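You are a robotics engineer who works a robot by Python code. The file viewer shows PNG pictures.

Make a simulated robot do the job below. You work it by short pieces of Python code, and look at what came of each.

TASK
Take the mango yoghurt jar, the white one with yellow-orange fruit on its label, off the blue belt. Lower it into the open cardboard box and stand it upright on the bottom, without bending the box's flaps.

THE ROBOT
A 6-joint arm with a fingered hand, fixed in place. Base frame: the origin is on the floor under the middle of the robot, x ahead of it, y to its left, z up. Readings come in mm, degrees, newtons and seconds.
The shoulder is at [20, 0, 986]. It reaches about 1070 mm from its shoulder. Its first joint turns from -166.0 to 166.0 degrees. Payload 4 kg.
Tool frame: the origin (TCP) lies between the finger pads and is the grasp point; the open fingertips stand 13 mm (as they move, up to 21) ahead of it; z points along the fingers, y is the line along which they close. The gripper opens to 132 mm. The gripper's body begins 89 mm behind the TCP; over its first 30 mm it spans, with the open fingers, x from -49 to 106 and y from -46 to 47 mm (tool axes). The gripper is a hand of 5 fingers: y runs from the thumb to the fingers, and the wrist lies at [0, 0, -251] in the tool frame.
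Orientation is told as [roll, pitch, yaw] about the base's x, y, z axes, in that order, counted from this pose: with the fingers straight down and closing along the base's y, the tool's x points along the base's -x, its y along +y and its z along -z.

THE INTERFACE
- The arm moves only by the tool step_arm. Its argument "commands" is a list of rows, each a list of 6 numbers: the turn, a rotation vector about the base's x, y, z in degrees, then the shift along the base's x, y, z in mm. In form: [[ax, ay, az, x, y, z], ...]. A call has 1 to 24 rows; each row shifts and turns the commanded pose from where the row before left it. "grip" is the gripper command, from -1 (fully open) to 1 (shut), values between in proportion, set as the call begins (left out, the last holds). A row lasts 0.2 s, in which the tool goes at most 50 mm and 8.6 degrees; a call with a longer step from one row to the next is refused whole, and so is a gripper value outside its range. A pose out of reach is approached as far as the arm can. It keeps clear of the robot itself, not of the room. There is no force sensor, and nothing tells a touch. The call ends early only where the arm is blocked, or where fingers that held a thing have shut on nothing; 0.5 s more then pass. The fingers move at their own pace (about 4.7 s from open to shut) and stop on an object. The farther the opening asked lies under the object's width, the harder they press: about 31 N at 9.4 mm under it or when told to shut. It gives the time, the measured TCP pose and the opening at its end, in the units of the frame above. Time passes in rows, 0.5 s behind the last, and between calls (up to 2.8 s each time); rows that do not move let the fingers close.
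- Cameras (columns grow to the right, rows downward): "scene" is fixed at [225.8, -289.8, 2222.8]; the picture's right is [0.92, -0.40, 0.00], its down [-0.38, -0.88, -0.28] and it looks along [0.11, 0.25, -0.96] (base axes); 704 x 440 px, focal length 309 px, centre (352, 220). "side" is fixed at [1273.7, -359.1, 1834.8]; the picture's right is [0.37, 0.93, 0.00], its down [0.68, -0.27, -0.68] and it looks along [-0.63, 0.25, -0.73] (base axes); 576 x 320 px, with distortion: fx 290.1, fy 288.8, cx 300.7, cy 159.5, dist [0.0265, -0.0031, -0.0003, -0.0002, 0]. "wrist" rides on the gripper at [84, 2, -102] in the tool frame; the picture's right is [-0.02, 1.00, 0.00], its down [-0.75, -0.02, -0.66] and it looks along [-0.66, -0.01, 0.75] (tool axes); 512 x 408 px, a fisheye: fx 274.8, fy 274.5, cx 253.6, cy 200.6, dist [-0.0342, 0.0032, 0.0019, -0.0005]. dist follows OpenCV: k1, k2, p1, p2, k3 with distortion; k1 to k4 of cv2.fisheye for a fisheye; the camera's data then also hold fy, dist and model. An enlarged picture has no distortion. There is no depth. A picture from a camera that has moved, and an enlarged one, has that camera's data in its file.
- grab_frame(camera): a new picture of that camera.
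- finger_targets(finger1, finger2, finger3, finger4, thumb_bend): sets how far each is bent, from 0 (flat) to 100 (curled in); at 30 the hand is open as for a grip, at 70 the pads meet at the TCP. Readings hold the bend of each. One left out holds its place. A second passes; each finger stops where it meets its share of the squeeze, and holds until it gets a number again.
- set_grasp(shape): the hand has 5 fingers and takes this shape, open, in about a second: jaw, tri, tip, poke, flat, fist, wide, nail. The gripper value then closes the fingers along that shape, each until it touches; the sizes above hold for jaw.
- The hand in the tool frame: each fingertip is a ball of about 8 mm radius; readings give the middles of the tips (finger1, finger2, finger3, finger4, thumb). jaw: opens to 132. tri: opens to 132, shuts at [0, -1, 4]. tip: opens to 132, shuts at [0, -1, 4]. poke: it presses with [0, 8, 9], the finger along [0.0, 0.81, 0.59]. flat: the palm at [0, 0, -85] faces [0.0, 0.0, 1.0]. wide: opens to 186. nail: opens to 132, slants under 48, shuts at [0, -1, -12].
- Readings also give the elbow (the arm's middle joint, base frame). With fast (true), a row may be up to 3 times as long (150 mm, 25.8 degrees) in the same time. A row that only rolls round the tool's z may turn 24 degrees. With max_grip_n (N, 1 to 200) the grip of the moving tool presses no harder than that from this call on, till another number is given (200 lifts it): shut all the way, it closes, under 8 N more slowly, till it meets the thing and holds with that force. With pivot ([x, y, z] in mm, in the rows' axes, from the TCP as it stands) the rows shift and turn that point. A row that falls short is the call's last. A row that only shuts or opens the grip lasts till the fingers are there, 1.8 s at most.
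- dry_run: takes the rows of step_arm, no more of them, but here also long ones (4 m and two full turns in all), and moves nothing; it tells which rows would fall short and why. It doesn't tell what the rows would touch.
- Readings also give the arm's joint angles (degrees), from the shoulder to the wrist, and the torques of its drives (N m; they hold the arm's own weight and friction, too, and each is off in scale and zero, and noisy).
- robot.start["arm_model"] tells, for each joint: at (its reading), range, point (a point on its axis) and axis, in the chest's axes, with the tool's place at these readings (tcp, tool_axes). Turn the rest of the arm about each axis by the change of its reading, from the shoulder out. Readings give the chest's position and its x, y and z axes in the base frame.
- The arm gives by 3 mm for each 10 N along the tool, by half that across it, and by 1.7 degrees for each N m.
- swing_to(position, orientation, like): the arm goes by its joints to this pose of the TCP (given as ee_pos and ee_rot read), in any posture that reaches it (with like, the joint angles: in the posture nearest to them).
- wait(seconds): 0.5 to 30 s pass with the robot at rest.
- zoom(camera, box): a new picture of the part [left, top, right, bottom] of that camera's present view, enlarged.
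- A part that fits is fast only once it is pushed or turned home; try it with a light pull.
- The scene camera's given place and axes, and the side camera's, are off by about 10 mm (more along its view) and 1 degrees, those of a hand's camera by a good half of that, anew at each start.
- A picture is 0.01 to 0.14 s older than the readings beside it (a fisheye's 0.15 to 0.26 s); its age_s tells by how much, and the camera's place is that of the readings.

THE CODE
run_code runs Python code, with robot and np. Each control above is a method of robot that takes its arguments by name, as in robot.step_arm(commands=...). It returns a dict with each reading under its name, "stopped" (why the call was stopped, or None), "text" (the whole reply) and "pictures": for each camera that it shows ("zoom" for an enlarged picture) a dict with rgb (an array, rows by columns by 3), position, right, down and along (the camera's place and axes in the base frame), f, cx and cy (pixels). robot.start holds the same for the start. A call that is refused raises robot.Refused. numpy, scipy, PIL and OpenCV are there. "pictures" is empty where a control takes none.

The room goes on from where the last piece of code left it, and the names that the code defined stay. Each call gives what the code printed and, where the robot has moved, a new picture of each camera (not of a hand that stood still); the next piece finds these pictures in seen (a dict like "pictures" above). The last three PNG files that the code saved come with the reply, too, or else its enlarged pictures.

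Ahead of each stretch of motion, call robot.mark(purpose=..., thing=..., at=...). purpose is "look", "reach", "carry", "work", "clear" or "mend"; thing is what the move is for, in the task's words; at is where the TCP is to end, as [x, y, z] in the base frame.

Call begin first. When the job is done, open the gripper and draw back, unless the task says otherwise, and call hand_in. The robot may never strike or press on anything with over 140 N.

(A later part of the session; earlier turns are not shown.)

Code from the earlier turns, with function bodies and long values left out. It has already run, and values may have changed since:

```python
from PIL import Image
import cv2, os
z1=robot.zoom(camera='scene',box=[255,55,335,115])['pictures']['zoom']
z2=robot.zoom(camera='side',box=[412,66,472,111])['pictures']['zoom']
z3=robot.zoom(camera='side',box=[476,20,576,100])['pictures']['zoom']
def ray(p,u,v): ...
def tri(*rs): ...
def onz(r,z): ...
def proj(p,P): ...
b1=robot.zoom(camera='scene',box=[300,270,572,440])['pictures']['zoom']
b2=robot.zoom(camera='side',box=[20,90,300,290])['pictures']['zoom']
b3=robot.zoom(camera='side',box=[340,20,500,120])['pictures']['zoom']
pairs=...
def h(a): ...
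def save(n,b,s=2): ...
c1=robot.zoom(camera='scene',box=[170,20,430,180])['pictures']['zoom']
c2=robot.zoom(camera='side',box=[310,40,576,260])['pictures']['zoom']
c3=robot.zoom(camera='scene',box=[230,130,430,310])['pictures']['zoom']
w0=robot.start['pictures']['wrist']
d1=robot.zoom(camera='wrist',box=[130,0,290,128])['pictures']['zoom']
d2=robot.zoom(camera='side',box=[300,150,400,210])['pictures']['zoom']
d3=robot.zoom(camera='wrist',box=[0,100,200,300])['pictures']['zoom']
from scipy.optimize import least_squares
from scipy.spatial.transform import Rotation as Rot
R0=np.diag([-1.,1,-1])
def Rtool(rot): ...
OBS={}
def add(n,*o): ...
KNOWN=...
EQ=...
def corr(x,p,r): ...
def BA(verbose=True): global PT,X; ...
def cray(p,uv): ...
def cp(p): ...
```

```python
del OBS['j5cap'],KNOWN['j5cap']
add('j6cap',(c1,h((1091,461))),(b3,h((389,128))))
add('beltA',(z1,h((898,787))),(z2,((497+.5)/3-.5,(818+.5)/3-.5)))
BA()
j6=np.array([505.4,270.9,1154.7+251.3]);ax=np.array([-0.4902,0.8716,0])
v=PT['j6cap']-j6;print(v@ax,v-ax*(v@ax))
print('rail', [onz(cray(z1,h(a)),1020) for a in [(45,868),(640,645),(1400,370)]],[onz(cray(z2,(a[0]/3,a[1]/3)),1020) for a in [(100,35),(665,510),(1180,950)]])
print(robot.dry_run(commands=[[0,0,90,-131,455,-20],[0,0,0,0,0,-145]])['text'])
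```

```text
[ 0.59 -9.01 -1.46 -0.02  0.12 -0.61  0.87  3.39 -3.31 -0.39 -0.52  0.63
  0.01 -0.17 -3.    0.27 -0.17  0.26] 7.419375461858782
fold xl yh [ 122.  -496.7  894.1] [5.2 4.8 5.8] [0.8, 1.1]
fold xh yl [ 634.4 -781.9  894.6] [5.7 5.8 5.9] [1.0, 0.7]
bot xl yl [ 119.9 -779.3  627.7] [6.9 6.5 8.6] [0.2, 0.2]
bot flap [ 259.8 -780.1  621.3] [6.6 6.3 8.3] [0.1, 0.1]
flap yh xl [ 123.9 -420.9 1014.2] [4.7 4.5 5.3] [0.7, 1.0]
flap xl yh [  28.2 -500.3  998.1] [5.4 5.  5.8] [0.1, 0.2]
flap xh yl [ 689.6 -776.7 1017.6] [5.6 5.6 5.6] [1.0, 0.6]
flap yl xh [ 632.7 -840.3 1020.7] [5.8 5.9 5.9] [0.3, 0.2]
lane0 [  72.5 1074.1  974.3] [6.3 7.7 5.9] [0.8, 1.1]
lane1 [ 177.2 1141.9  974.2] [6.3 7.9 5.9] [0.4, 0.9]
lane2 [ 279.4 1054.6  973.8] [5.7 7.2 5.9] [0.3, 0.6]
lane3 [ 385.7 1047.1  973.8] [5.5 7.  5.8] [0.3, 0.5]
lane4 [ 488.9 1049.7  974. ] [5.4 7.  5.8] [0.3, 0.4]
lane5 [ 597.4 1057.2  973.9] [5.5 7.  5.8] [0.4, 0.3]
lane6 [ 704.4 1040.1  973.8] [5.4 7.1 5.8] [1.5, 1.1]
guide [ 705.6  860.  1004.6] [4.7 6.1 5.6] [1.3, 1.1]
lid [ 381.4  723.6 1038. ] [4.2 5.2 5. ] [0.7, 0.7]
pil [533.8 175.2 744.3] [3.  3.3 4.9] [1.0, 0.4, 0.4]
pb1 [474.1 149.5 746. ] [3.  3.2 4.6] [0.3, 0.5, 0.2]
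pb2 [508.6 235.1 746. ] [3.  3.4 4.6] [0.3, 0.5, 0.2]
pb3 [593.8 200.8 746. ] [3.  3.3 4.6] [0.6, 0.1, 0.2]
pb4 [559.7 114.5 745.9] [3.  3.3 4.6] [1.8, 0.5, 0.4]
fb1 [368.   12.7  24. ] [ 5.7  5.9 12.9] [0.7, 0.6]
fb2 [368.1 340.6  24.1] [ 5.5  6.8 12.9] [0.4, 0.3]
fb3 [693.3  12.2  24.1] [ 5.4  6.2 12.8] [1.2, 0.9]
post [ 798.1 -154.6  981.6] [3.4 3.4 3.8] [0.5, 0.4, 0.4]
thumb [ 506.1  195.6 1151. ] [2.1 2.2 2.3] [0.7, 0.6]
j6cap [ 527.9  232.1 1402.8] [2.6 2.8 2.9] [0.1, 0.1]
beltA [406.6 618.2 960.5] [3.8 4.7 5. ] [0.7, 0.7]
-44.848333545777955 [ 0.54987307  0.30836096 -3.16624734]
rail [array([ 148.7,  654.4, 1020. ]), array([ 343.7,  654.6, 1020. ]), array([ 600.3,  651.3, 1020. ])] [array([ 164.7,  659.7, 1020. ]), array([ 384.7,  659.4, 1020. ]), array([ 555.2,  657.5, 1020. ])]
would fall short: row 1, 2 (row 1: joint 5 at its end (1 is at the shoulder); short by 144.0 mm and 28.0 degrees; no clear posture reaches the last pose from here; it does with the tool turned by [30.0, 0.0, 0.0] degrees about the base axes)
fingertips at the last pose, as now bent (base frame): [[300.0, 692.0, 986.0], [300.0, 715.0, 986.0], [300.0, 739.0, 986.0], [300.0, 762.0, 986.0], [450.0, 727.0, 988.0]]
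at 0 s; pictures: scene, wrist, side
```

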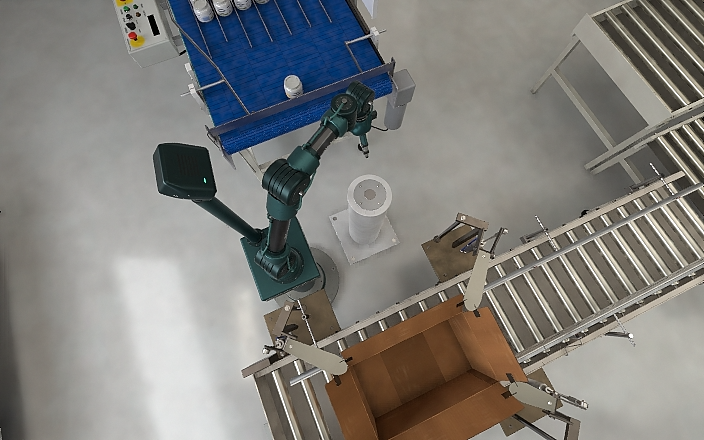

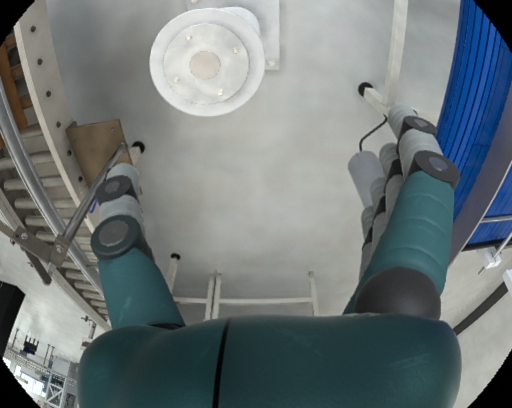

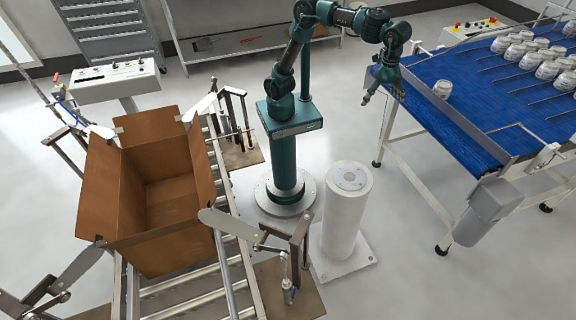

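```python
AM=robot.start['arm_model'];CH=np.array([0,0,985.5])
def fk(q):
    T=np.eye(4);Ts=[]
    for i in range(7):
        a=np.array(AM['axis'][i]);p=np.array(AM['point'][i])+CH
        R=Rot.from_rotvec(a*np.radians(q[i]-AM['at'][i])).as_matrix()
        M=np.eye(4);M[:3,:3]=R;M[:3,3]=p-R@p;T=T@M;Ts.append(T)
    pts=[Ts[i][:3,:3]@(np.array(AM['point'][i])+CH)+Ts[i][:3,3] for i in range(7)]
    axs=[Ts[i][:3,:3]@np.array(AM['axis'][i]) for i in range(7)]
    return T[:3,:3]@(np.array(AM['tcp'])+CH)+T[:3,3],T[:3,:3]@np.array(AM['tool_axes']).T,pts,axs
idx=[0,1,3,4,5,6]
def ik(P,R,q0=None):
    if q0 is None:
        az=np.degrees(np.arctan2(P[1],P[0]-20)); yaw=np.degrees(np.arctan2(-R[0,1],R[1,1]))
        q0=[-az,50,0,60,0,60,np.clip((az-yaw-90+180)%360-180,-170,170)]
    def f(x):
        q=np.zeros(7);q[idx]=x;p,r,_,_=fk(q)
        return np.r_[p-P,300*Rot.from_matrix(r@R.T).as_rotvec()]
    rg=np.array(AM['range'])[idx]
    s=least_squares(f,np.array(q0,float)[idx],bounds=(rg[:,0],rg[:,1]));q=np.zeros(7);q[idx]=s.x
    return q,np.linalg.norm(s.fun)
def RT(yaw,tilt): return Rtool([0,-tilt,yaw])
# box surface points
def quad(a,b,c,d,n=50,m=16):
    a,b,c,d=map(np.array,(a,b,c,d));return np.array([(a+(b-a)*s)*(1-t)+(d+(c-d)*s)*t for s in np.linspace(0,1,n) for t in np.linspace(0,1,m)])
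def mkbox(x0=122,x1=634,y0=-781,y1=-497,zf=894,zb=621):
    return np.vstack([quad([x0,y1,zf],[x1,y1,zf],[x1,y1+76,zf+121],[x0,y1+76,zf+121]),quad([x0,y0,zf],[x1,y0,zf],[x1,y0-59,zf+126],[x0,y0-59,zf+126]),
    quad([x0,y0,zf],[x0,y1,zf],[x0-94,y1,zf+104],[x0-94,y0,zf+104]),quad([x1,y0,zf],[x1,y1,zf],[x1+55,y1,zf+124],[x1+55,y0,zf+124]),
    quad([x0,y1,zf],[x1,y1,zf],[x1,y1,zb],[x0,y1,zb]),quad([x0,y0,zf],[x1,y0,zf],[x1,y0,zb],[x0,y0,zb]),quad([x0,y0,zf],[x0,y1,zf],[x0,y1,zb],[x0,y0,zb]),quad([x1,y0,zf],[x1,y1,zf],[x1,y1,zb],[x1,y0,zb])])
BX=mkbox()
def dcyl(B,c,a,r,hl):
    v=B-c;t=v@a;rad=np.linalg.norm(v-np.outer(t,a),axis=1)-r;t=np.abs(t)-hl
    return (np.hypot(np.maximum(rad,0),np.maximum(t,0))+np.minimum(np.maximum(rad,t),0)).min()
def dseg(B,a,b,r): L=np.linalg.norm(b-a);return dcyl(B,(a+b)/2,(b-a)/L,r,L/2)
def dbox(B,P,R,lo,hi):
    v=(B-P)@R;d=np.maximum(np.array(lo)-v,v-np.array(hi));return (np.linalg.norm(np.maximum(d,0),axis=1)+np.minimum(d.max(1),0)).min()
def clear(q):
    P,R,p,a=fk(q)
    return {k:int(v) for k,v in dict(up=dseg(BX,p[1],p[3],55),elb=dcyl(BX,p[3],a[3],62,62),fore=dseg(BX,p[3],p[4],50),j5=dcyl(BX,p[4],a[4],46,52),j6=dcyl(BX,p[5],a[5],46,48),hand=dbox(BX,P,R,[-65,-55,-185],[110,55,-85]),fing=dbox(BX,P,R,[-51,-86,-138],[51,82,21])).items()}
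G=np.array([381,724,1008.])
for dz in (0,80,100): print(ik(G+[0,0,dz],RT(68,20)))
print(RT(68,20).round(2))
for yaw in (0,-15,-30,15):
  for x in (330,380):
    for y in (-640,-660):
        q,e=ik(np.array([x,y,668.]),RT(yaw,20));print(yaw,x,y,q.round(0),round(e,1),clear(q))
# overlay jar profile
def circ(c,r,n=60): t=np.linspace(0,2*np.pi,n);return np.array(c)+np.c_[r*np.cos(t),r*np.sin(t),0*t]
def over(n,p,curves,s=2):
    im=cv2.resize(np.ascontiguousarray(p['rgb']),None,fx=s,fy=s,interpolation=cv2.INTER_CUBIC)
    for i,c in enumerate(curves):
        uv=(proj(cp(p),c)+.5)*s-.5;cv2.polylines(im,[np.round(uv*8).astype(np.int32)],False,[(255,0,0),(0,200,0),(255,160,0),(255,0,255),(0,255,255)][i%5],1,cv2.LINE_AA,3)
    Image.fromarray(im).save(n+'.png')
L=PT['lid'];cs=[circ(L,36),circ(L-[0,0,28],42),circ(L-[0,0,70],42),circ(L-[0,0,78],37)]
over('o1',z1,cs);over('o2',z2,cs,3)
```

```text
(array([-62.51479572,  47.87507189,   0.        ,  51.18807836,
        -3.85643808,  60.95836785, -91.78408823]), np.float64(2.682089120067005e-13))
(array([-62.01521384,  49.58134684,   0.        ,  34.87818934,
        -8.17817242,  75.49218771, -87.70524988]), np.float64(1.4850110636814984e-12))
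(array([-60.82096595,  52.98582173,   0.        ,  24.28935017,
       -18.81489089,  82.43948051, -78.08582179]), np.float64(0.18850174678832396))
[[-0.35 -0.93  0.13]
 [-0.87  0.37  0.32]
 [-0.34  0.   -0.94]]
0 330 -640 [  73.   64.    0.   77.  -22.   31. -150.] 0.0 {'up': 76, 'elb': 74, 'fore': 39, 'j5': 37, 'j6': 57, 'hand': 41, 'fing': 55}
0 330 -660 [  74.   66.    0.   72.  -23.   34. -149.] 0.0 {'up': 61, 'elb': 59, 'fore': 38, 'j5': 33, 'j6': 57, 'hand': 41, 'fing': 35}
0 380 -640 [  69.   65.    0.   72.  -22.   33. -146.] 0.0 {'up': 66, 'elb': 60, 'fore': 30, 'j5': 61, 'j6': 76, 'hand': 85, 'fing': 55}
0 380 -660 [  70.   68.    0.   67.  -23.   36. -145.] 0.0 {'up': 49, 'elb': 44, 'fore': 27, 'j5': 71, 'j6': 56, 'hand': 65, 'fing': 35}
-15 330 -640 [  72.   61.    0.   83.  -18.   23. -138.] 0.0 {'up': 92, 'elb': 90, 'fore': 36, 'j5': 46, 'j6': 58, 'hand': 32, 'fing': 39}
-15 330 -660 [  73.   63.    0.   78.  -19.   26. -137.] 0.0 {'up': 79, 'elb': 77, 'fore': 38, 'j5': 43, 'j6': 60, 'hand': 32, 'fing': 24}
-15 380 -640 [  68.   63.    0.   78.  -18.   25. -134.] 0.0 {'up': 84, 'elb': 77, 'fore': 29, 'j5': 45, 'j6': 57, 'hand': 46, 'fing': 39}
-15 380 -660 [  69.   65.    0.   73.  -18.   28. -133.] 0.0 {'up': 69, 'elb': 63, 'fore': 29, 'j5': 58, 'j6': 77, 'hand': 59, 'fing': 24}
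-30 330 -640 [  70.   60.    0.   87.  -13.   17. -124.] 0.0 {'up': 106, 'elb': 103, 'fore': 30, 'j5': 33, 'j6': 38, 'hand': 12, 'fing': 24}
-30 330 -660 [  71.   61.    0.   82.  -14.   20. -124.] 0.0 {'up': 94, 'elb': 90, 'fore': 34, 'j5': 46, 'j6': 58, 'hand': 32, 'fing': 20}
-30 380 -640 [  66.   62.    0.   82.  -12.   19. -120.] 0.0 {'up': 98, 'elb': 90, 'fore': 23, 'j5': 29, 'j6': 37, 'hand': 13, 'fing': 25}
-30 380 -660 [  67.   63.    0.   78.  -13.   22. -120.] 0.0 {'up': 85, 'elb': 77, 'fore': 26, 'j5': 42, 'j6': 56, 'hand': 32, 'fing': 20}
15 330 -640 [  74.   66.    0.   71.  -26.   39. -162.] 0.0 {'up': 57, 'elb': 55, 'fore': 36, 'j5': 31, 'j6': 54, 'hand': 32, 'fing': 33}
15 330 -660 [  75.   69.    0.   65.  -28.   43. -160.] 0.0 {'up': 39, 'elb': 37, 'fore': 31, 'j5': 27, 'j6': 33, 'hand': 24, 'fing': 14}
15 380 -640 [  70.   68.    0.   65.  -27.   41. -157.] 0.0 {'up': 43, 'elb': 38, 'fore': 25, 'j5': 69, 'j6': 53, 'hand': 44, 'fing': 33}
15 380 -660 [  71.   71.    0.   59.  -29.   45. -155.] 0.0 {'up': 23, 'elb': 18, 'fore': 16, 'j5': 66, 'j6': 33, 'hand': 25, 'fing': 14}
at 0 s; pictures: o1.png, o2.png
```

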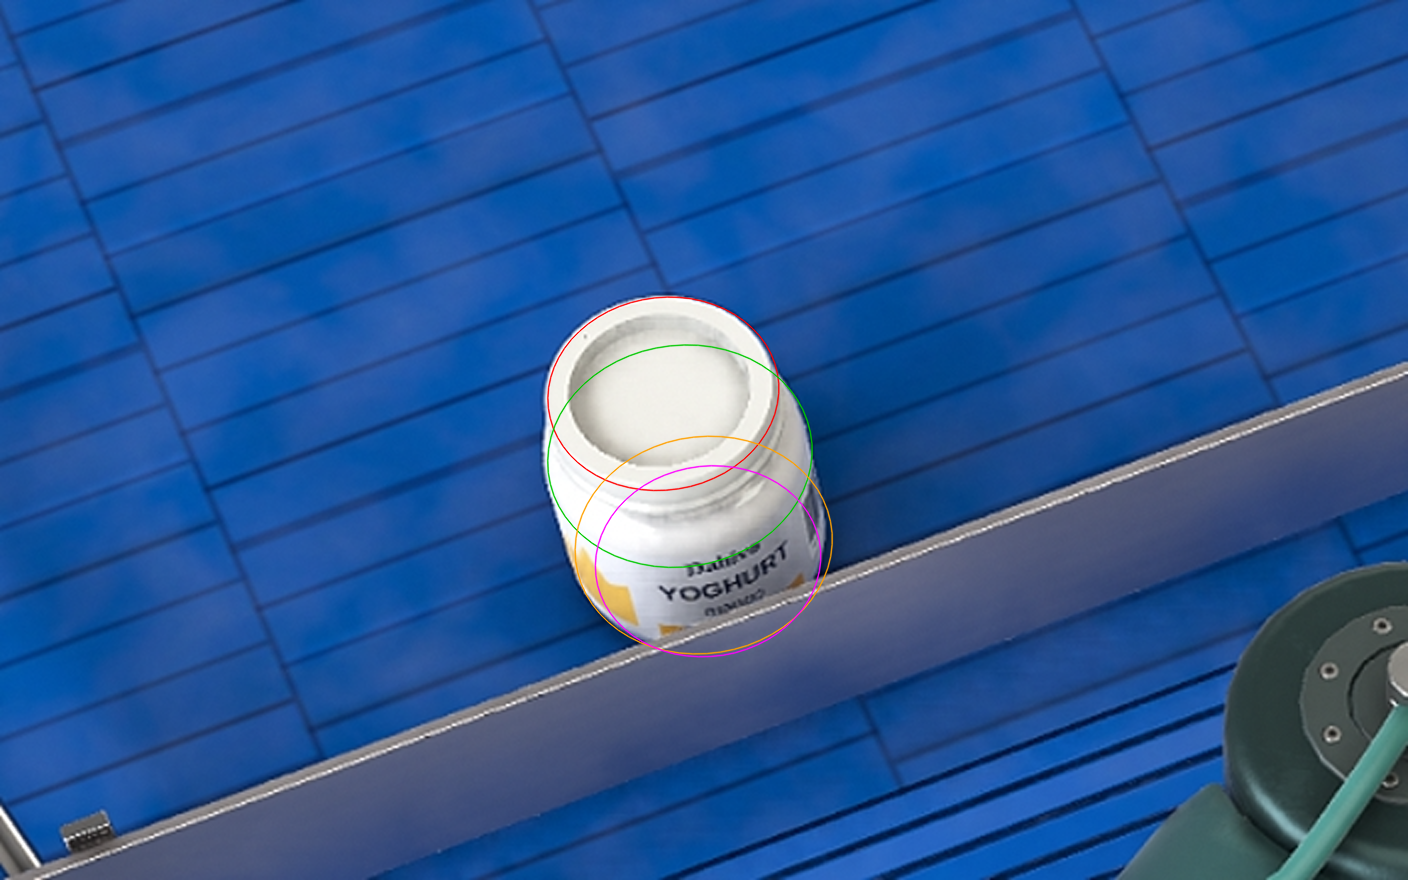

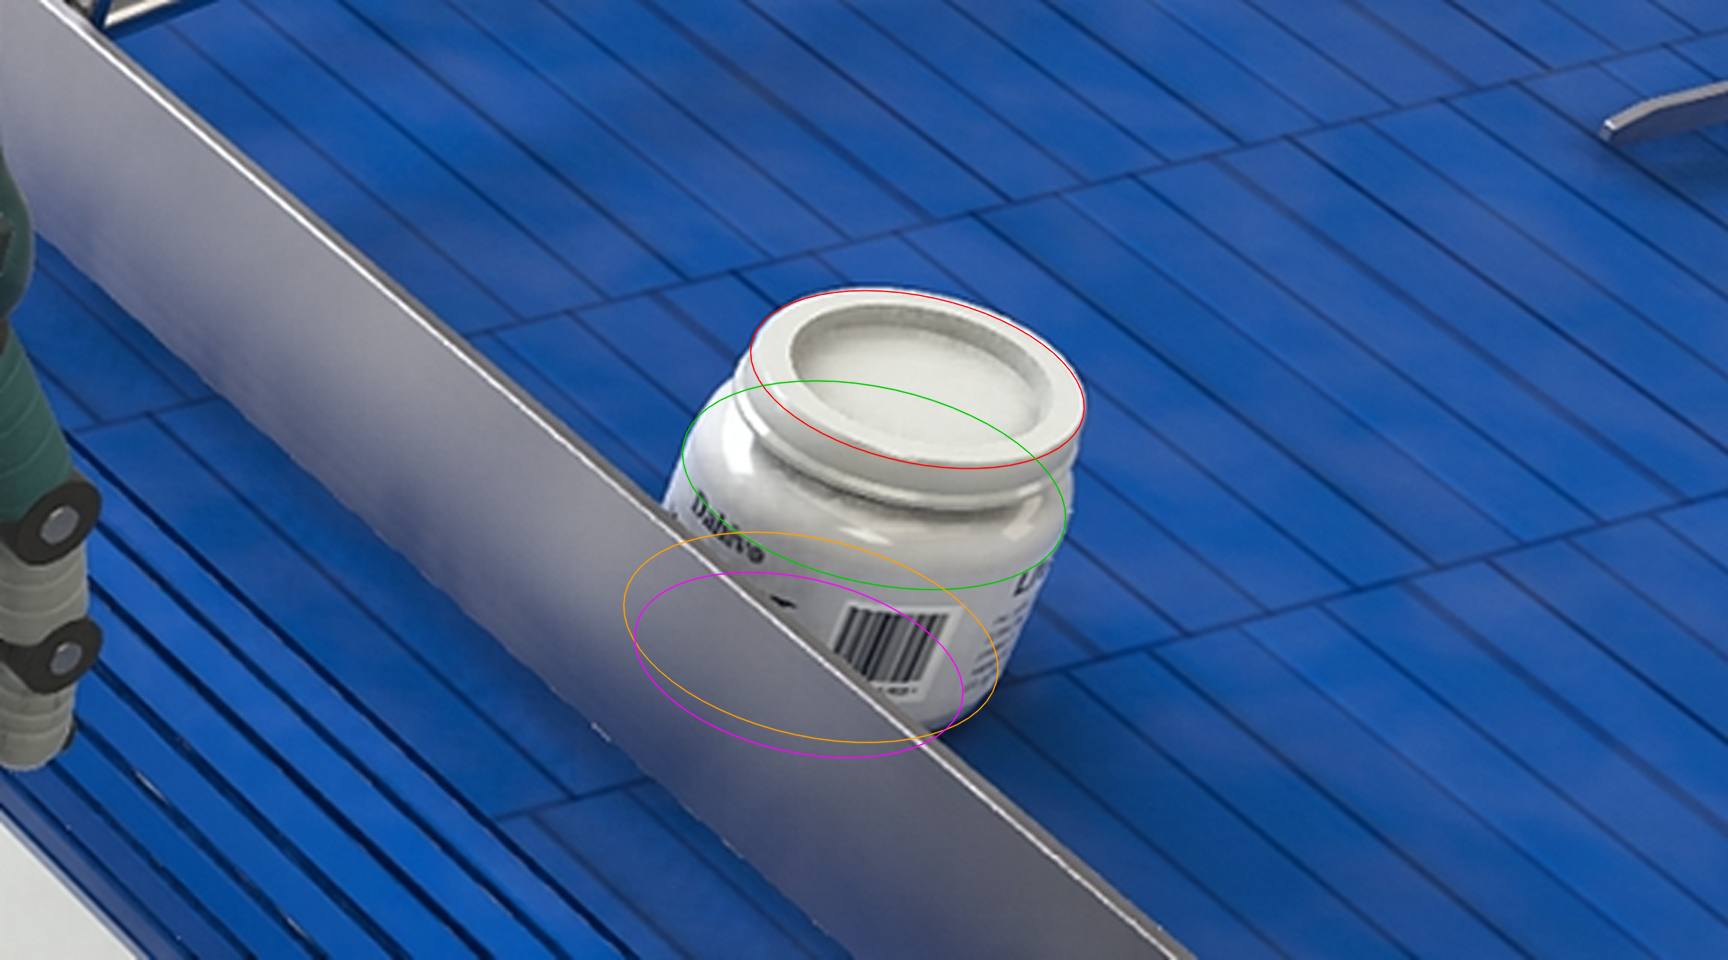

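```python
from scipy.spatial.transform import Slerp
cur={'P':np.array(robot.start['ee_pos'],float),'R':Rtool(robot.start['ee_rot'])}
def rows_of(poses):
    P,R=cur['P'],cur['R'];rows=[]
    for p,r in poses:
        rows.append(np.r_[Rot.from_matrix(r@R.T).as_rotvec(degrees=True),p-P].tolist());P,R=p,r
    return rows
def ease(n): t=np.arange(1,n+1)/n;return .45*t+.55*(3*t*t-2*t**3)
def bez(ctrl,R1,n):
    pts=[cur['P']]+[np.array(c,float) for c in ctrl]
    def b(t):
        q=pts
        while len(q)>1:q=[a*(1-t)+c*t for a,c in zip(q,q[1:])]
        return q[0]
    C=np.array([b(t) for t in np.linspace(0,1,300)]);s=np.r_[0,np.cumsum(np.linalg.norm(np.diff(C,axis=0),axis=1))];s/=s[-1]
    sl=Slerp([0,1],Rot.from_matrix([cur['R'],R1]))
    return [(np.array([np.interp(e,s,C[:,k]) for k in range(3)]),sl(min(e,1)).as_matrix()) for e in ease(n)]
def go(poses,**kw):
    r=robot.step_arm(commands=rows_of(poses),**kw);cur['P'],cur['R']=poses[-1];print(r['text']);print('stopped',r['stopped']);return r
RG=RT(66,22);pre=G-100*RG[:,2]
ps=bez([pre-60*RG[:,2]+[0,-30,0],pre],RG,13)
rw=np.array(rows_of(ps));print(np.linalg.norm(rw[:,:3],axis=1).max(),np.linalg.norm(rw[:,3:],axis=1).max())
t=robot.dry_run(commands=rows_of(ps+[(G,RG),(G+[0,0,95],RG)]))['text'];print(t)
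if 'would fall short' not in t:
    robot.mark(purpose='reach',thing='mango yoghurt jar',at=G.tolist())
    r1=go(ps,grip=-1)
```

```text
6.787769031059402 44.260321433757326
every row is in reach
fingertips at the last pose, as now bent (base frame): [[301.0, 727.0, 1086.0], [310.0, 746.0, 1095.0], [319.0, 767.0, 1104.0], [327.0, 786.0, 1112.0], [451.0, 695.0, 1101.0]]
time: 3.1
ee_pos: [366.5, 689.8, 1101.7]
ee_rot: [0.0, -21.9, 66.1]
gripper_width: 131.8
shape: jaw
bend: [30.0, 30.0, 30.0, 30.0, 30.0]
fingertips: [[35.4, 74.1, 4.9], [12.2, 73.9, 4.7], [-12.1, 73.7, 4.7], [-34.8, 73.5, 5.4], [-0.8, -75.8, 3.1]]
joint angles: [-62.7, 39.3, 0.0, 53.4, -2.9, 65.3, -90.5]
joint torques: [2.63, -30.67, 0.47, -8.65, 0.13, -0.63, 0.08]
elbow: [162.8, 283.9, 1312.5]
joints allow a turn about the tool's z of: [260.0, -80.0]
chest position: [0.3, -0.9, 985.5]
chest axes: [[1.0, 0.0, 0.0], [0.0, 1.0, 0.0], [0.0, 0.0, 1.0]]
stopped None
at 3 s; pictures: scene, wrist, side
```

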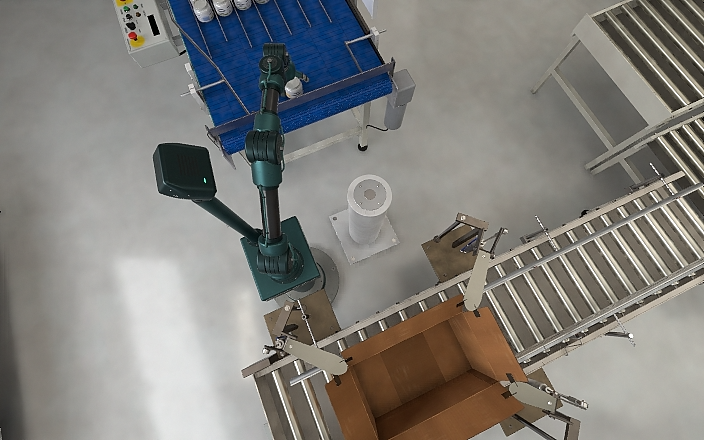

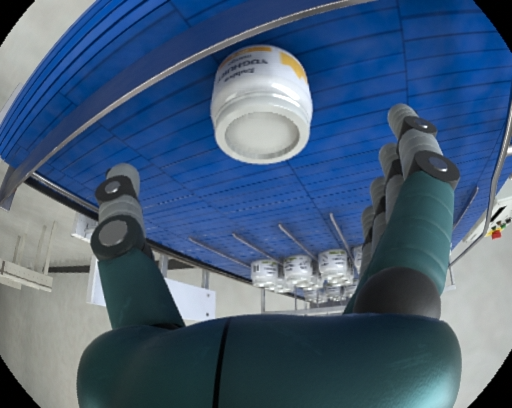

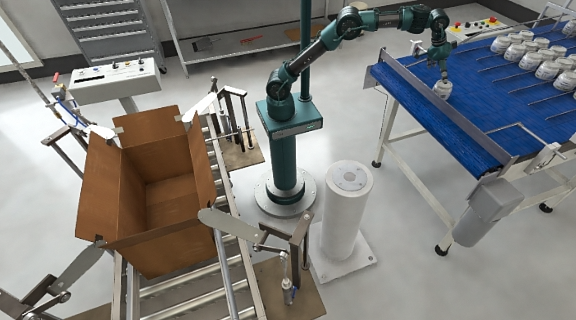

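```python
def Z(cam,box,r=None):
    p=robot.zoom(camera=cam,box=box)['pictures']['zoom'];p['cam']=cam
    if r is not None:p['Rt']=Rtool(r['ee_rot'])
    return p
e1=Z('wrist',[180,15,345,180],r1);e2=Z('side',[385,0,505,105]);e3=Z('wrist',[170,180,370,310],r1)
w1=seen['wrist'];w1['cam']='wrist';w1['Rt']=Rtool(r1['ee_rot'])
over('e1',e1,cs)
def tips(r): return np.array(r['ee_pos'])+np.array(r['fingertips'])@Rtool(r['ee_rot']).T
over('e2',e2,[circ(t,8) for t in tips(r1)],3)
over('e3',e3,[circ(PT['lane%d'%i],3) for i in range(7)])
```

```text
at 3 s; pictures: e1.png, e2.png, e3.png
```

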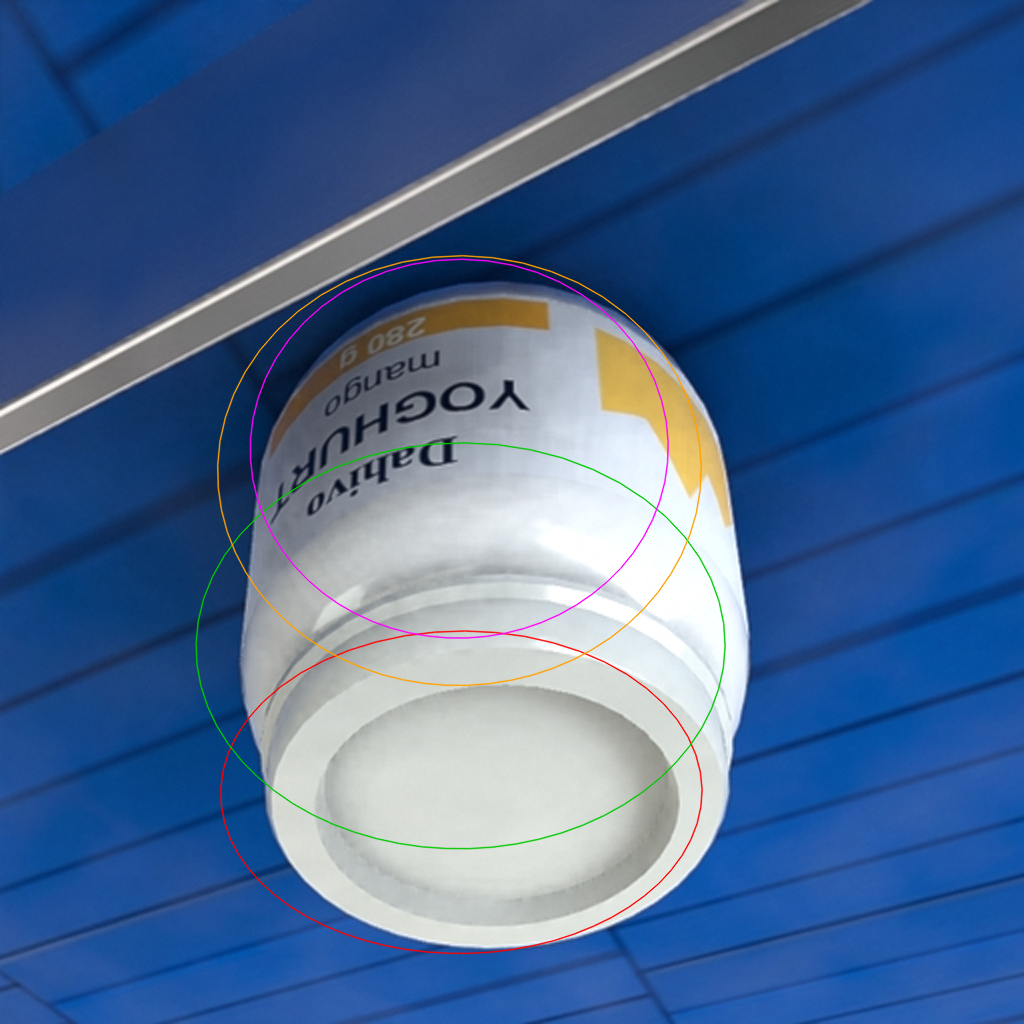

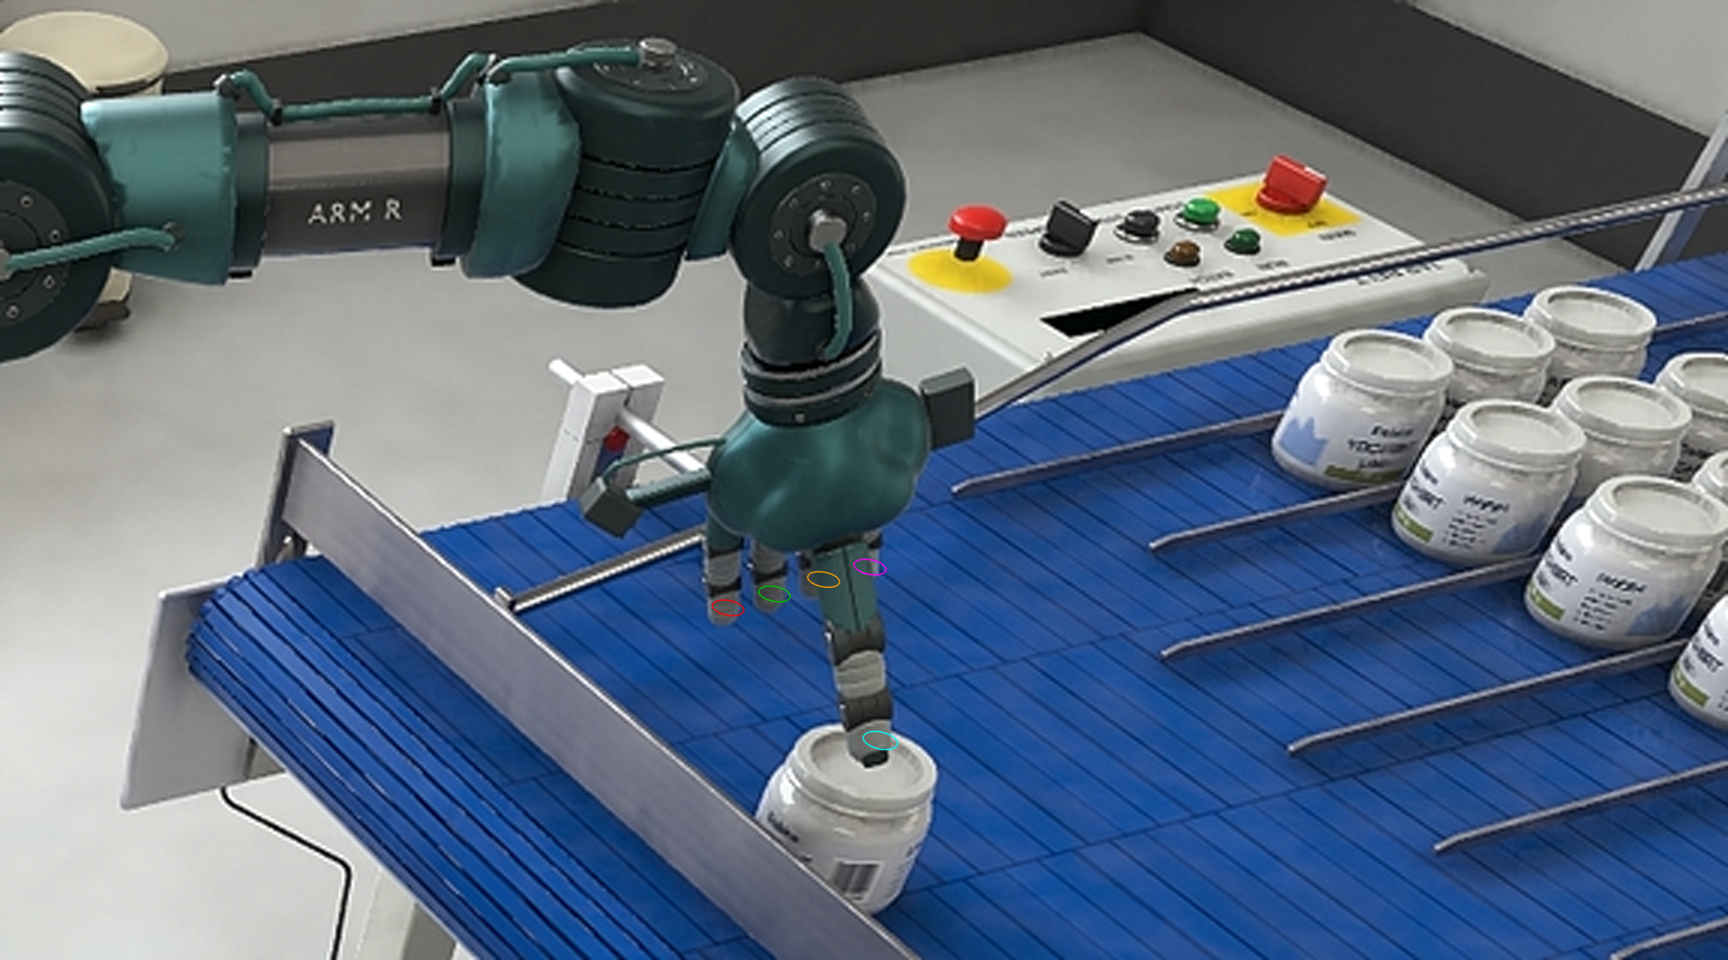

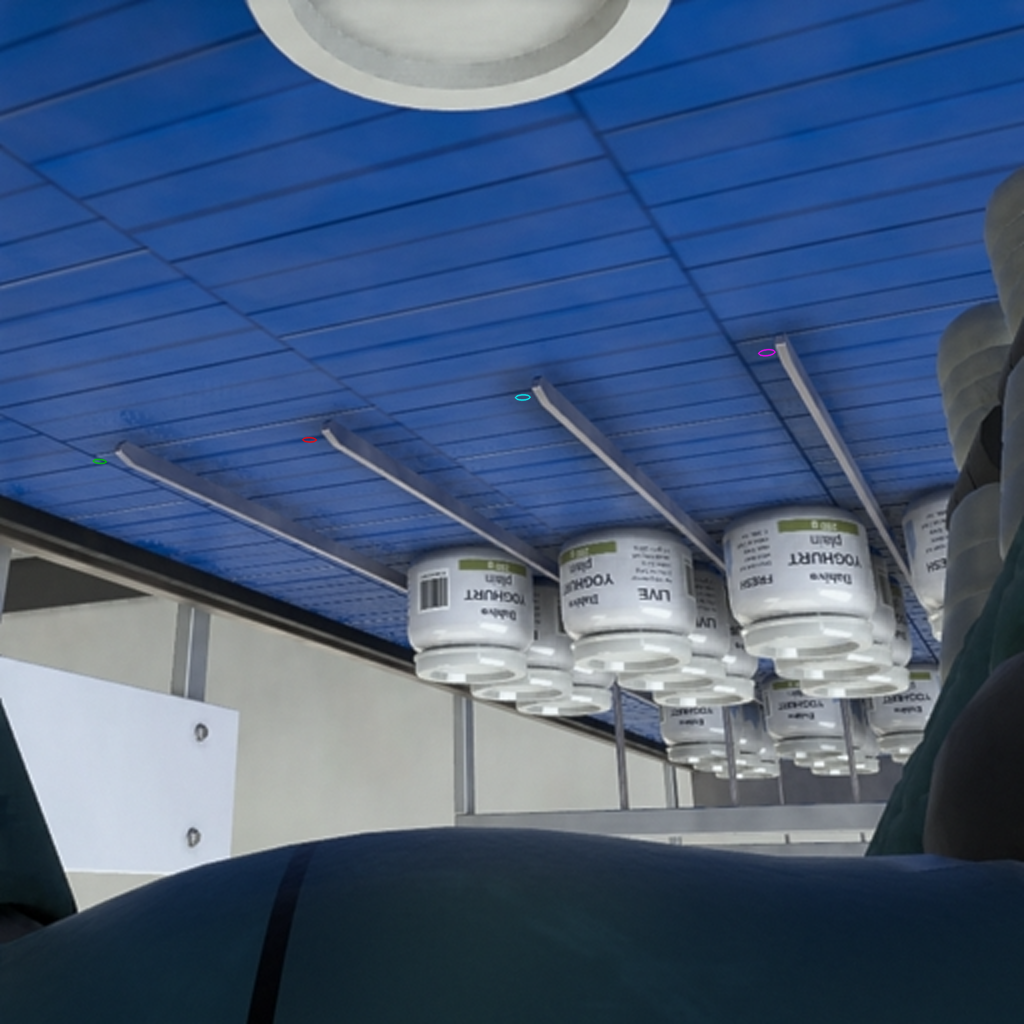

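```python
def h3(a): return ((a[0]+.5)/3-.5,(a[1]+.5)/3-.5)
def fitc(p,uvs,z):
    Q=np.array([onz(cray(p,u),z) for u in uvs]);s=least_squares(lambda x:np.linalg.norm(Q[:,:2]-x[:2],axis=1)-x[2],[*Q[:,:2].mean(0),30]);return s.x
rim=[h(a) for a in [(317,805),(679,803),(500,685),(495,926)]]
c=fitc(e1,rim,1035);uv=proj(cp(e1),[c[0],c[1],1035])[0];print(c,uv*2)
OBS['lid']=[];add('lid',(z1,h((659,390))),(z2,h3((919.5,375))),(e1,uv))
for i,a in zip((3,4,5,6),[(782,345),(537,387),(327,431),(121,452)]): add('lane%d'%i,(e3,h(a)))
T=tips(r1)
add('thumb2',(e2,h3((872,742))));KNOWN['thumb2']=(T[4],np.ones(3)*2)
add('f1b',(e2,h3((722,609))));KNOWN['f1b']=(T[0],np.ones(3)*2)
KNOWN['j6cap']=(j6-45*ax,np.ones(3)*2.5)
_,_,pp,aa=fk(r1['joint angles']);add('j6cap2',(e2,h3((826,231))));KNOWN['j6cap2']=(np.array(r1['ee_pos'])-251.3*Rtool(r1['ee_rot'])[:,2]-45*aa[5],np.ones(3)*2.5)
BA()
L=PT['lid']
print(fitc(e1,rim,L[2]),fitc(z1,[h(a) for a in [(568,395),(750,387),(665,315),(654,467)]],L[2]))
for z in (1010,1020,1030):
    print(z,[onz(cray(e1,h(a)),z)[1] for a in [(0,412),(750,5),(0,453),(865,3)]],[onz(cray(z1,h(a)),z)[1] for a in [(640,645)]],[onz(cray(z2,h3(a)),z)[1] for a in [(665,514)]])
cs=[circ(L,36),circ(L-[0,0,28],42),circ(L-[0,0,70],42),circ(L-[0,0,78],37)];over('e1',e1,cs)
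```

```text
[378.05583228 729.77332957  27.94751282] [496.89319219 820.08137147]
[ -0.69 -12.01   7.53  -0.1    0.1   -0.42   6.02   1.78   3.72  -0.54
  -0.52   0.65   0.59   0.08  -4.95   0.36  -0.18   0.29] 11.490822361623977
fold xl yh [ 121.4 -502.5  897. ] [4.2 3.8 4.9] [1.2, 1.7]
fold xh yl [ 637.  -788.   898.1] [4.9 5.1 4.8] [1.3, 1.0]
bot xl yl [ 120.2 -786.7  630.5] [5.7 5.4 7.5] [0.4, 0.5]
bot flap [ 260.7 -787.2  624. ] [5.4 5.4 7.2] [0.0, 0.0]
flap yh xl [ 122.9 -426.1 1016.9] [3.8 3.4 4.6] [0.3, 0.4]
flap xl yh [  27.  -506.2 1001.1] [4.3 3.9 5.2] [0.4, 0.6]
flap xh yl [ 692.4 -782.4 1022.1] [4.8 5.  4.3] [0.7, 0.4]
flap yl xh [ 635.4 -846.2 1025.4] [4.9 5.3 4.5] [0.5, 0.4]
lane0 [  65.4 1083.4  968.5] [3.6 4.9 2.9] [0.8, 1.4]
lane1 [ 171.1 1152.1  968.3] [3.5 5.1 2.9] [0.6, 1.3]
lane2 [ 274.4 1064.1  968. ] [3.1 4.6 2.9] [0.1, 0.2]
lane3 [ 381.2 1057.6  968.1] [2.6 4.6 2.7] [0.8, 0.6, 0.3]
lane4 [ 485.9 1059.3  968. ] [2.5 4.4 2.7] [0.4, 1.2, 0.4]
lane5 [ 595.1 1068.   967.9] [2.7 4.3 2.6] [0.7, 0.2, 0.2]
lane6 [ 702.9 1051.7  967.6] [2.8 4.2 2.6] [1.6, 0.9, 0.4]
guide [ 705.2  867.2 1000.9] [2.6 4.8 3.9] [1.6, 1.3]
lid [ 378.1  729.8 1035.5] [1.7 3.1 2.8] [0.3, 0.1, 0.0]
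pil [533.9 173.9 742.8] [2.3 2.2 4.1] [0.6, 0.4, 0.3]
pb1 [473.8 148.1 744.5] [2.4 2.1 3.7] [0.6, 0.4, 0.3]
pb2 [508.4 234.2 744.5] [2.2 2.3 3.7] [0.9, 0.5, 0.2]
pb3 [594.3 199.7 744.5] [2.3 2.4 3.7] [1.3, 0.3, 0.3]
pb4 [560.  112.9 744.5] [2.4 2.3 3.7] [1.4, 0.4, 0.3]
fb1 [367.1   9.2  17.8] [ 5.   4.1 11.2] [0.6, 0.5]
fb2 [366.8 339.3  17.9] [ 4.7  4.9 11.2] [0.1, 0.1]
fb3 [694.7   8.7  17.9] [ 5.   4.6 11.2] [2.2, 1.6]
post [ 800.  -157.3  982.6] [3.2 2.8 2.7] [1.2, 0.4, 0.4]
thumb [ 505.6  195.7 1151.4] [1.6 1.7 1.9] [0.7, 0.4]
j6cap [ 527.6  232.8 1405.4] [1.6 1.7 1.7] [0.3, 0.5]
beltA [404.2 621.8 957.6] [2.2 3.5 3.7] [0.8, 0.8]
thumb2 [ 436.   660.  1098.6] [1.7 1.8 1.7] [1.0]
f1b [ 285.6  690.7 1083.7] [1.8 1.8 1.7] [0.9]
j6cap2 [ 369.5  585.1 1333.9] [2.1 2.1 1.8] [0.4]
[378.16885286 729.79936015  28.20506004] [377.75453824 729.44299901  28.55718485]
1010 [np.float64(655.6), np.float64(654.7), np.float64(660.1), np.float64(659.5)] [np.float64(664.3)] [np.float64(672.0)]
1020 [np.float64(651.0), np.float64(650.2), np.float64(655.2), np.float64(654.7)] [np.float64(656.4)] [np.float64(659.6)]
1030 [np.float64(646.4), np.float64(645.6), np.float64(650.4), np.float64(649.9)] [np.float64(648.4)] [np.float64(647.2)]
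at 3 s; pictures: e1.png
```

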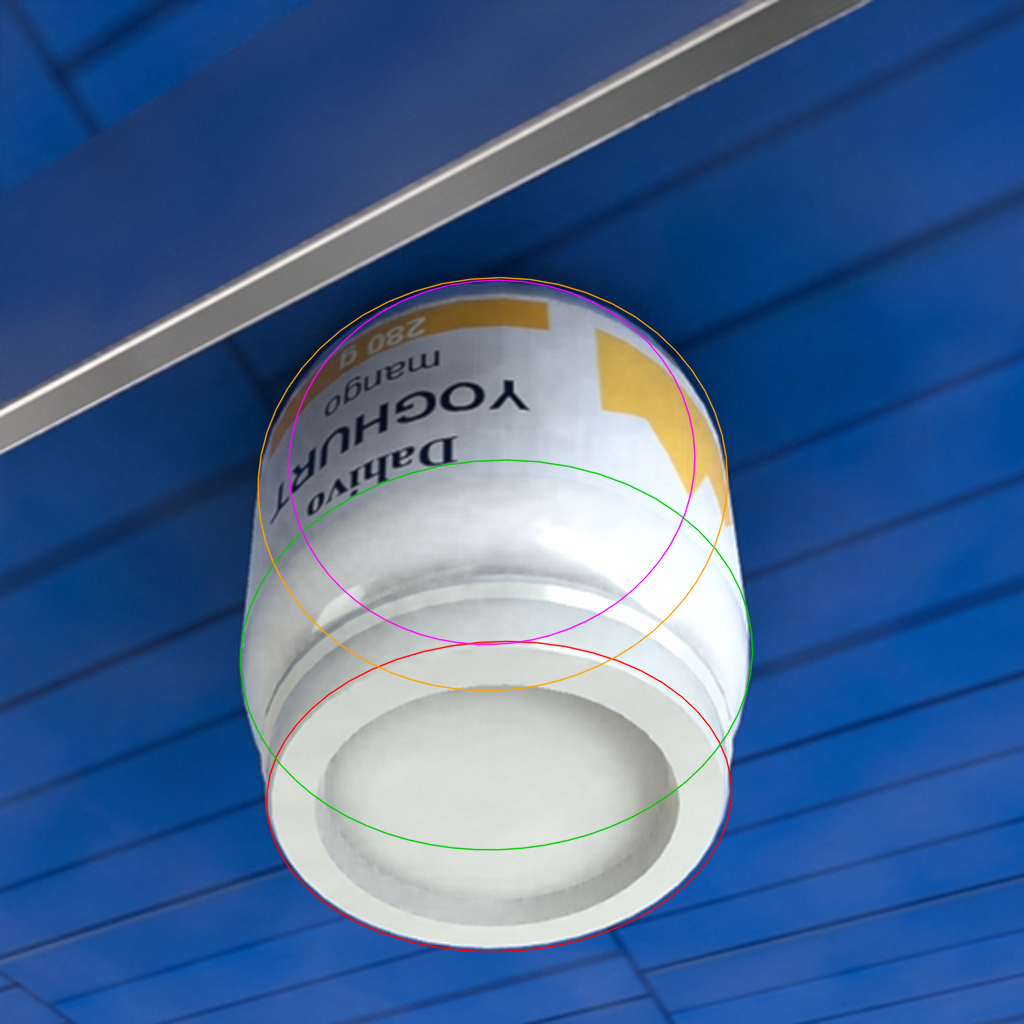

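```python
G=np.array([378,729.8,993.])-11*RG[:,2]
robot.mark(purpose='reach',thing='mango yoghurt jar',at=G.tolist())
r2=go(bez([G-40*RG[:,2],G],RG,6),grip=-0.75)
if r2['stopped'] is None and np.linalg.norm(np.array(r2['ee_pos'])-G)<4:
    r3=go([(G,RG)],grip=1,max_grip_n=25)
    f1=Z('side',[410,45,475,110]);f2=Z('wrist',[90,50,430,370],r3)
    over('f1',f1,cs[:1],2);over('f2',f2,cs)
```

```text
time: 4.8
ee_pos: [376.0, 727.8, 1004.5]
ee_rot: [0.0, -21.9, 66.1]
gripper_width: 115.3
shape: jaw
bend: [35.0, 35.0, 35.0, 35.0, 35.0]
fingertips: [[35.4, 65.5, 6.0], [12.6, 65.1, 5.5], [-12.7, 65.3, 6.6], [-35.2, 65.1, 5.8], [-0.1, -68.4, 3.0]]
joint angles: [-63.4, 46.5, 0.0, 55.0, -1.8, 56.6, -90.9]
joint torques: [2.22, -33.95, 0.22, -8.0, 0.28, -0.58, 0.01]
elbow: [179.0, 320.6, 1270.8]
joints allow a turn about the tool's z of: [260.0, -80.0]
chest position: [0.3, -0.9, 985.5]
chest axes: [[1.0, 0.0, 0.0], [0.0, 1.0, 0.0], [0.0, 0.0, 1.0]]
stopped None
time: 10.0
ee_pos: [376.1, 727.3, 1004.6]
ee_rot: [0.0, -21.9, 66.1]
gripper_width: 60.3
shape: jaw
bend: [68.0, 52.0, 49.0, 52.0, 48.0]
fingertips: [[35.0, 11.1, 5.7], [12.2, 36.6, 5.0], [-12.2, 43.2, 4.9], [-34.7, 36.3, 5.8], [0.3, -47.9, 3.1]]
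joint angles: [-63.4, 46.5, 0.0, 55.0, -1.8, 56.7, -90.9]
joint torques: [1.53, -32.5, 0.29, -7.64, 0.23, -0.47, -0.04]
elbow: [179.0, 320.6, 1270.8]
joints allow a turn about the tool's z of: [260.0, -80.0]
chest position: [0.3, -0.9, 985.5]
chest axes: [[1.0, 0.0, 0.0], [0.0, 1.0, 0.0], [0.0, 0.0, 1.0]]
stopped None
at 10 s; pictures: scene, wrist, side, f1.png, f2.png
```

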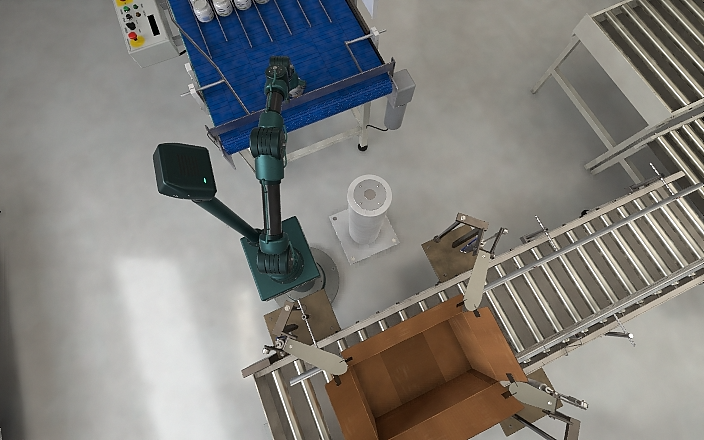

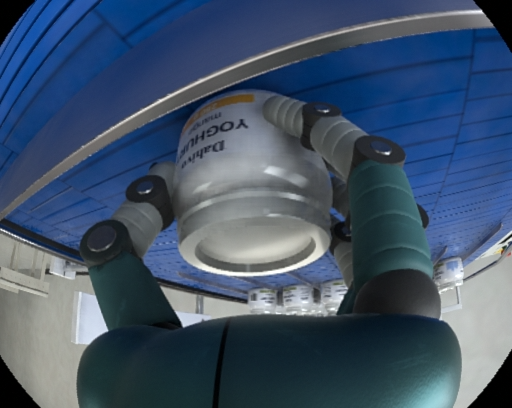

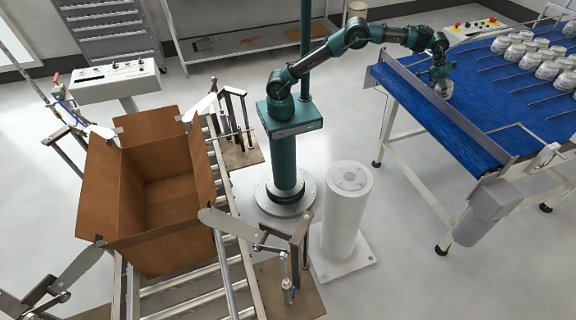

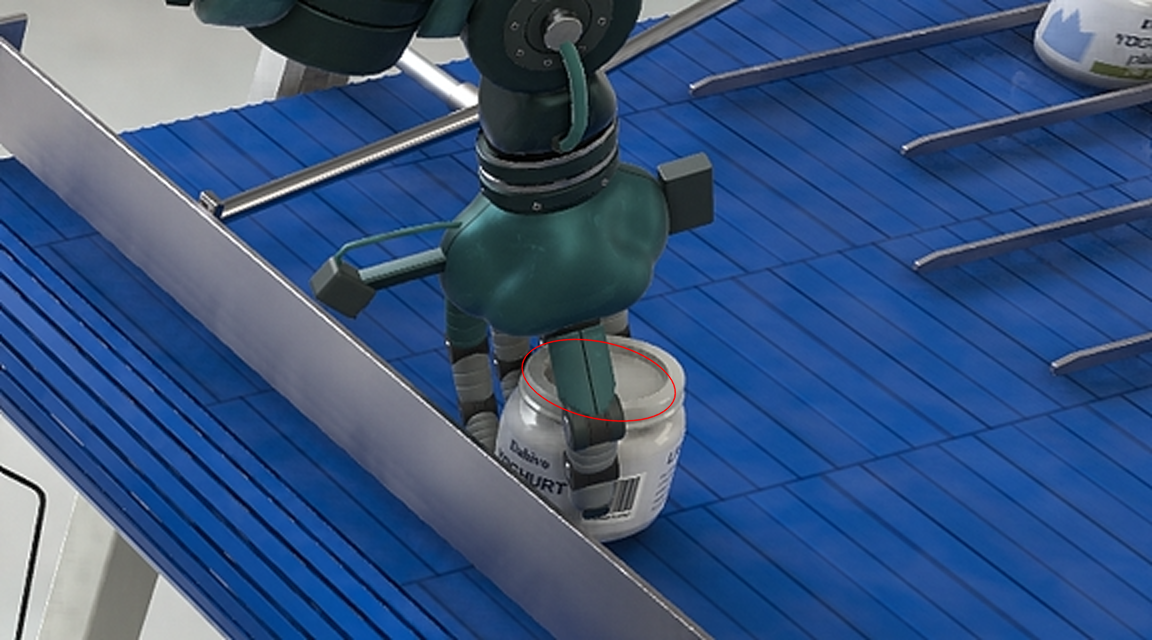

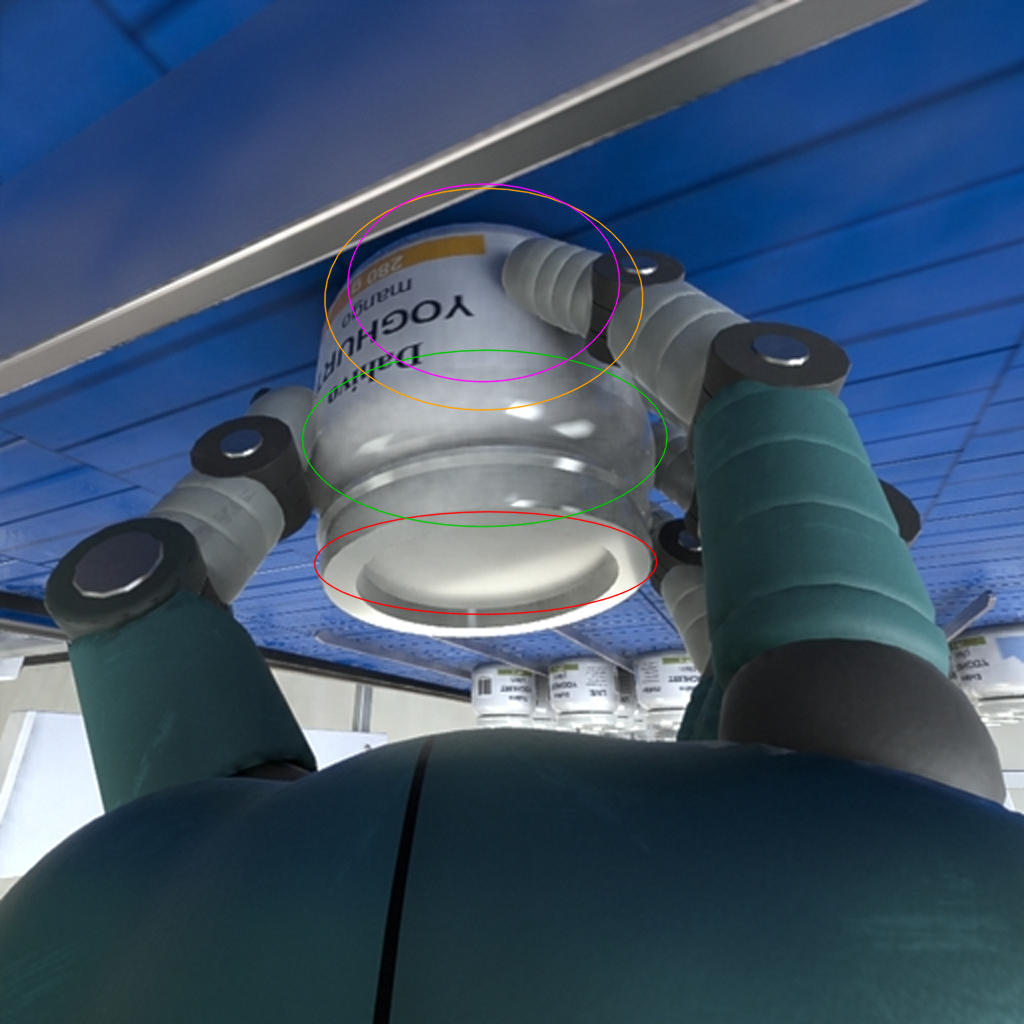

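```python
UP=G+[-4,-9,98]
print(robot.dry_run(commands=rows_of([(UP,RG)]))['text'])
robot.mark(purpose='carry',thing='mango yoghurt jar',at=[345,-644,671])
r4=go(bez([G+[0,0,70],UP],RG,6))
g1=Z('side',[415,35,480,100]);g2=Z('wrist',[150,70,360,290],r4);g3=Z('scene',[255,45,335,105])
save('g1',g1);save('g2',g2);save('g3',g3)
```

```text
every row is in reach
fingertips at the last pose, as now bent (base frame): [[350.0, 695.0, 1083.0], [335.0, 724.0, 1093.0], [338.0, 747.0, 1102.0], [352.0, 764.0, 1111.0], [417.0, 700.0, 1099.0]]
time: 11.7
ee_pos: [372.2, 717.0, 1102.0]
ee_rot: [0.0, -21.9, 66.1]
gripper_width: 59.6
shape: jaw
bend: [68.0, 52.0, 49.0, 52.0, 48.0]
fingertips: [[34.9, 10.2, 5.6], [12.2, 36.6, 5.0], [-12.2, 43.2, 4.9], [-34.7, 36.3, 5.8], [0.3, -47.9, 3.1]]
joint angles: [-63.2, 45.1, 0.0, 42.0, -3.2, 70.9, -89.5]
joint torques: [2.29, -31.84, 0.24, -8.95, 0.16, -0.54, 0.05]
elbow: [178.6, 313.9, 1278.1]
joints allow a turn about the tool's z of: [260.0, -80.0]
chest position: [0.3, -0.9, 985.5]
chest axes: [[1.0, 0.0, 0.0], [0.0, 1.0, 0.0], [0.0, 0.0, 1.0]]
stopped None
at 12 s; pictures: scene, wrist, side, g1.png, g2.png, g3.png
```

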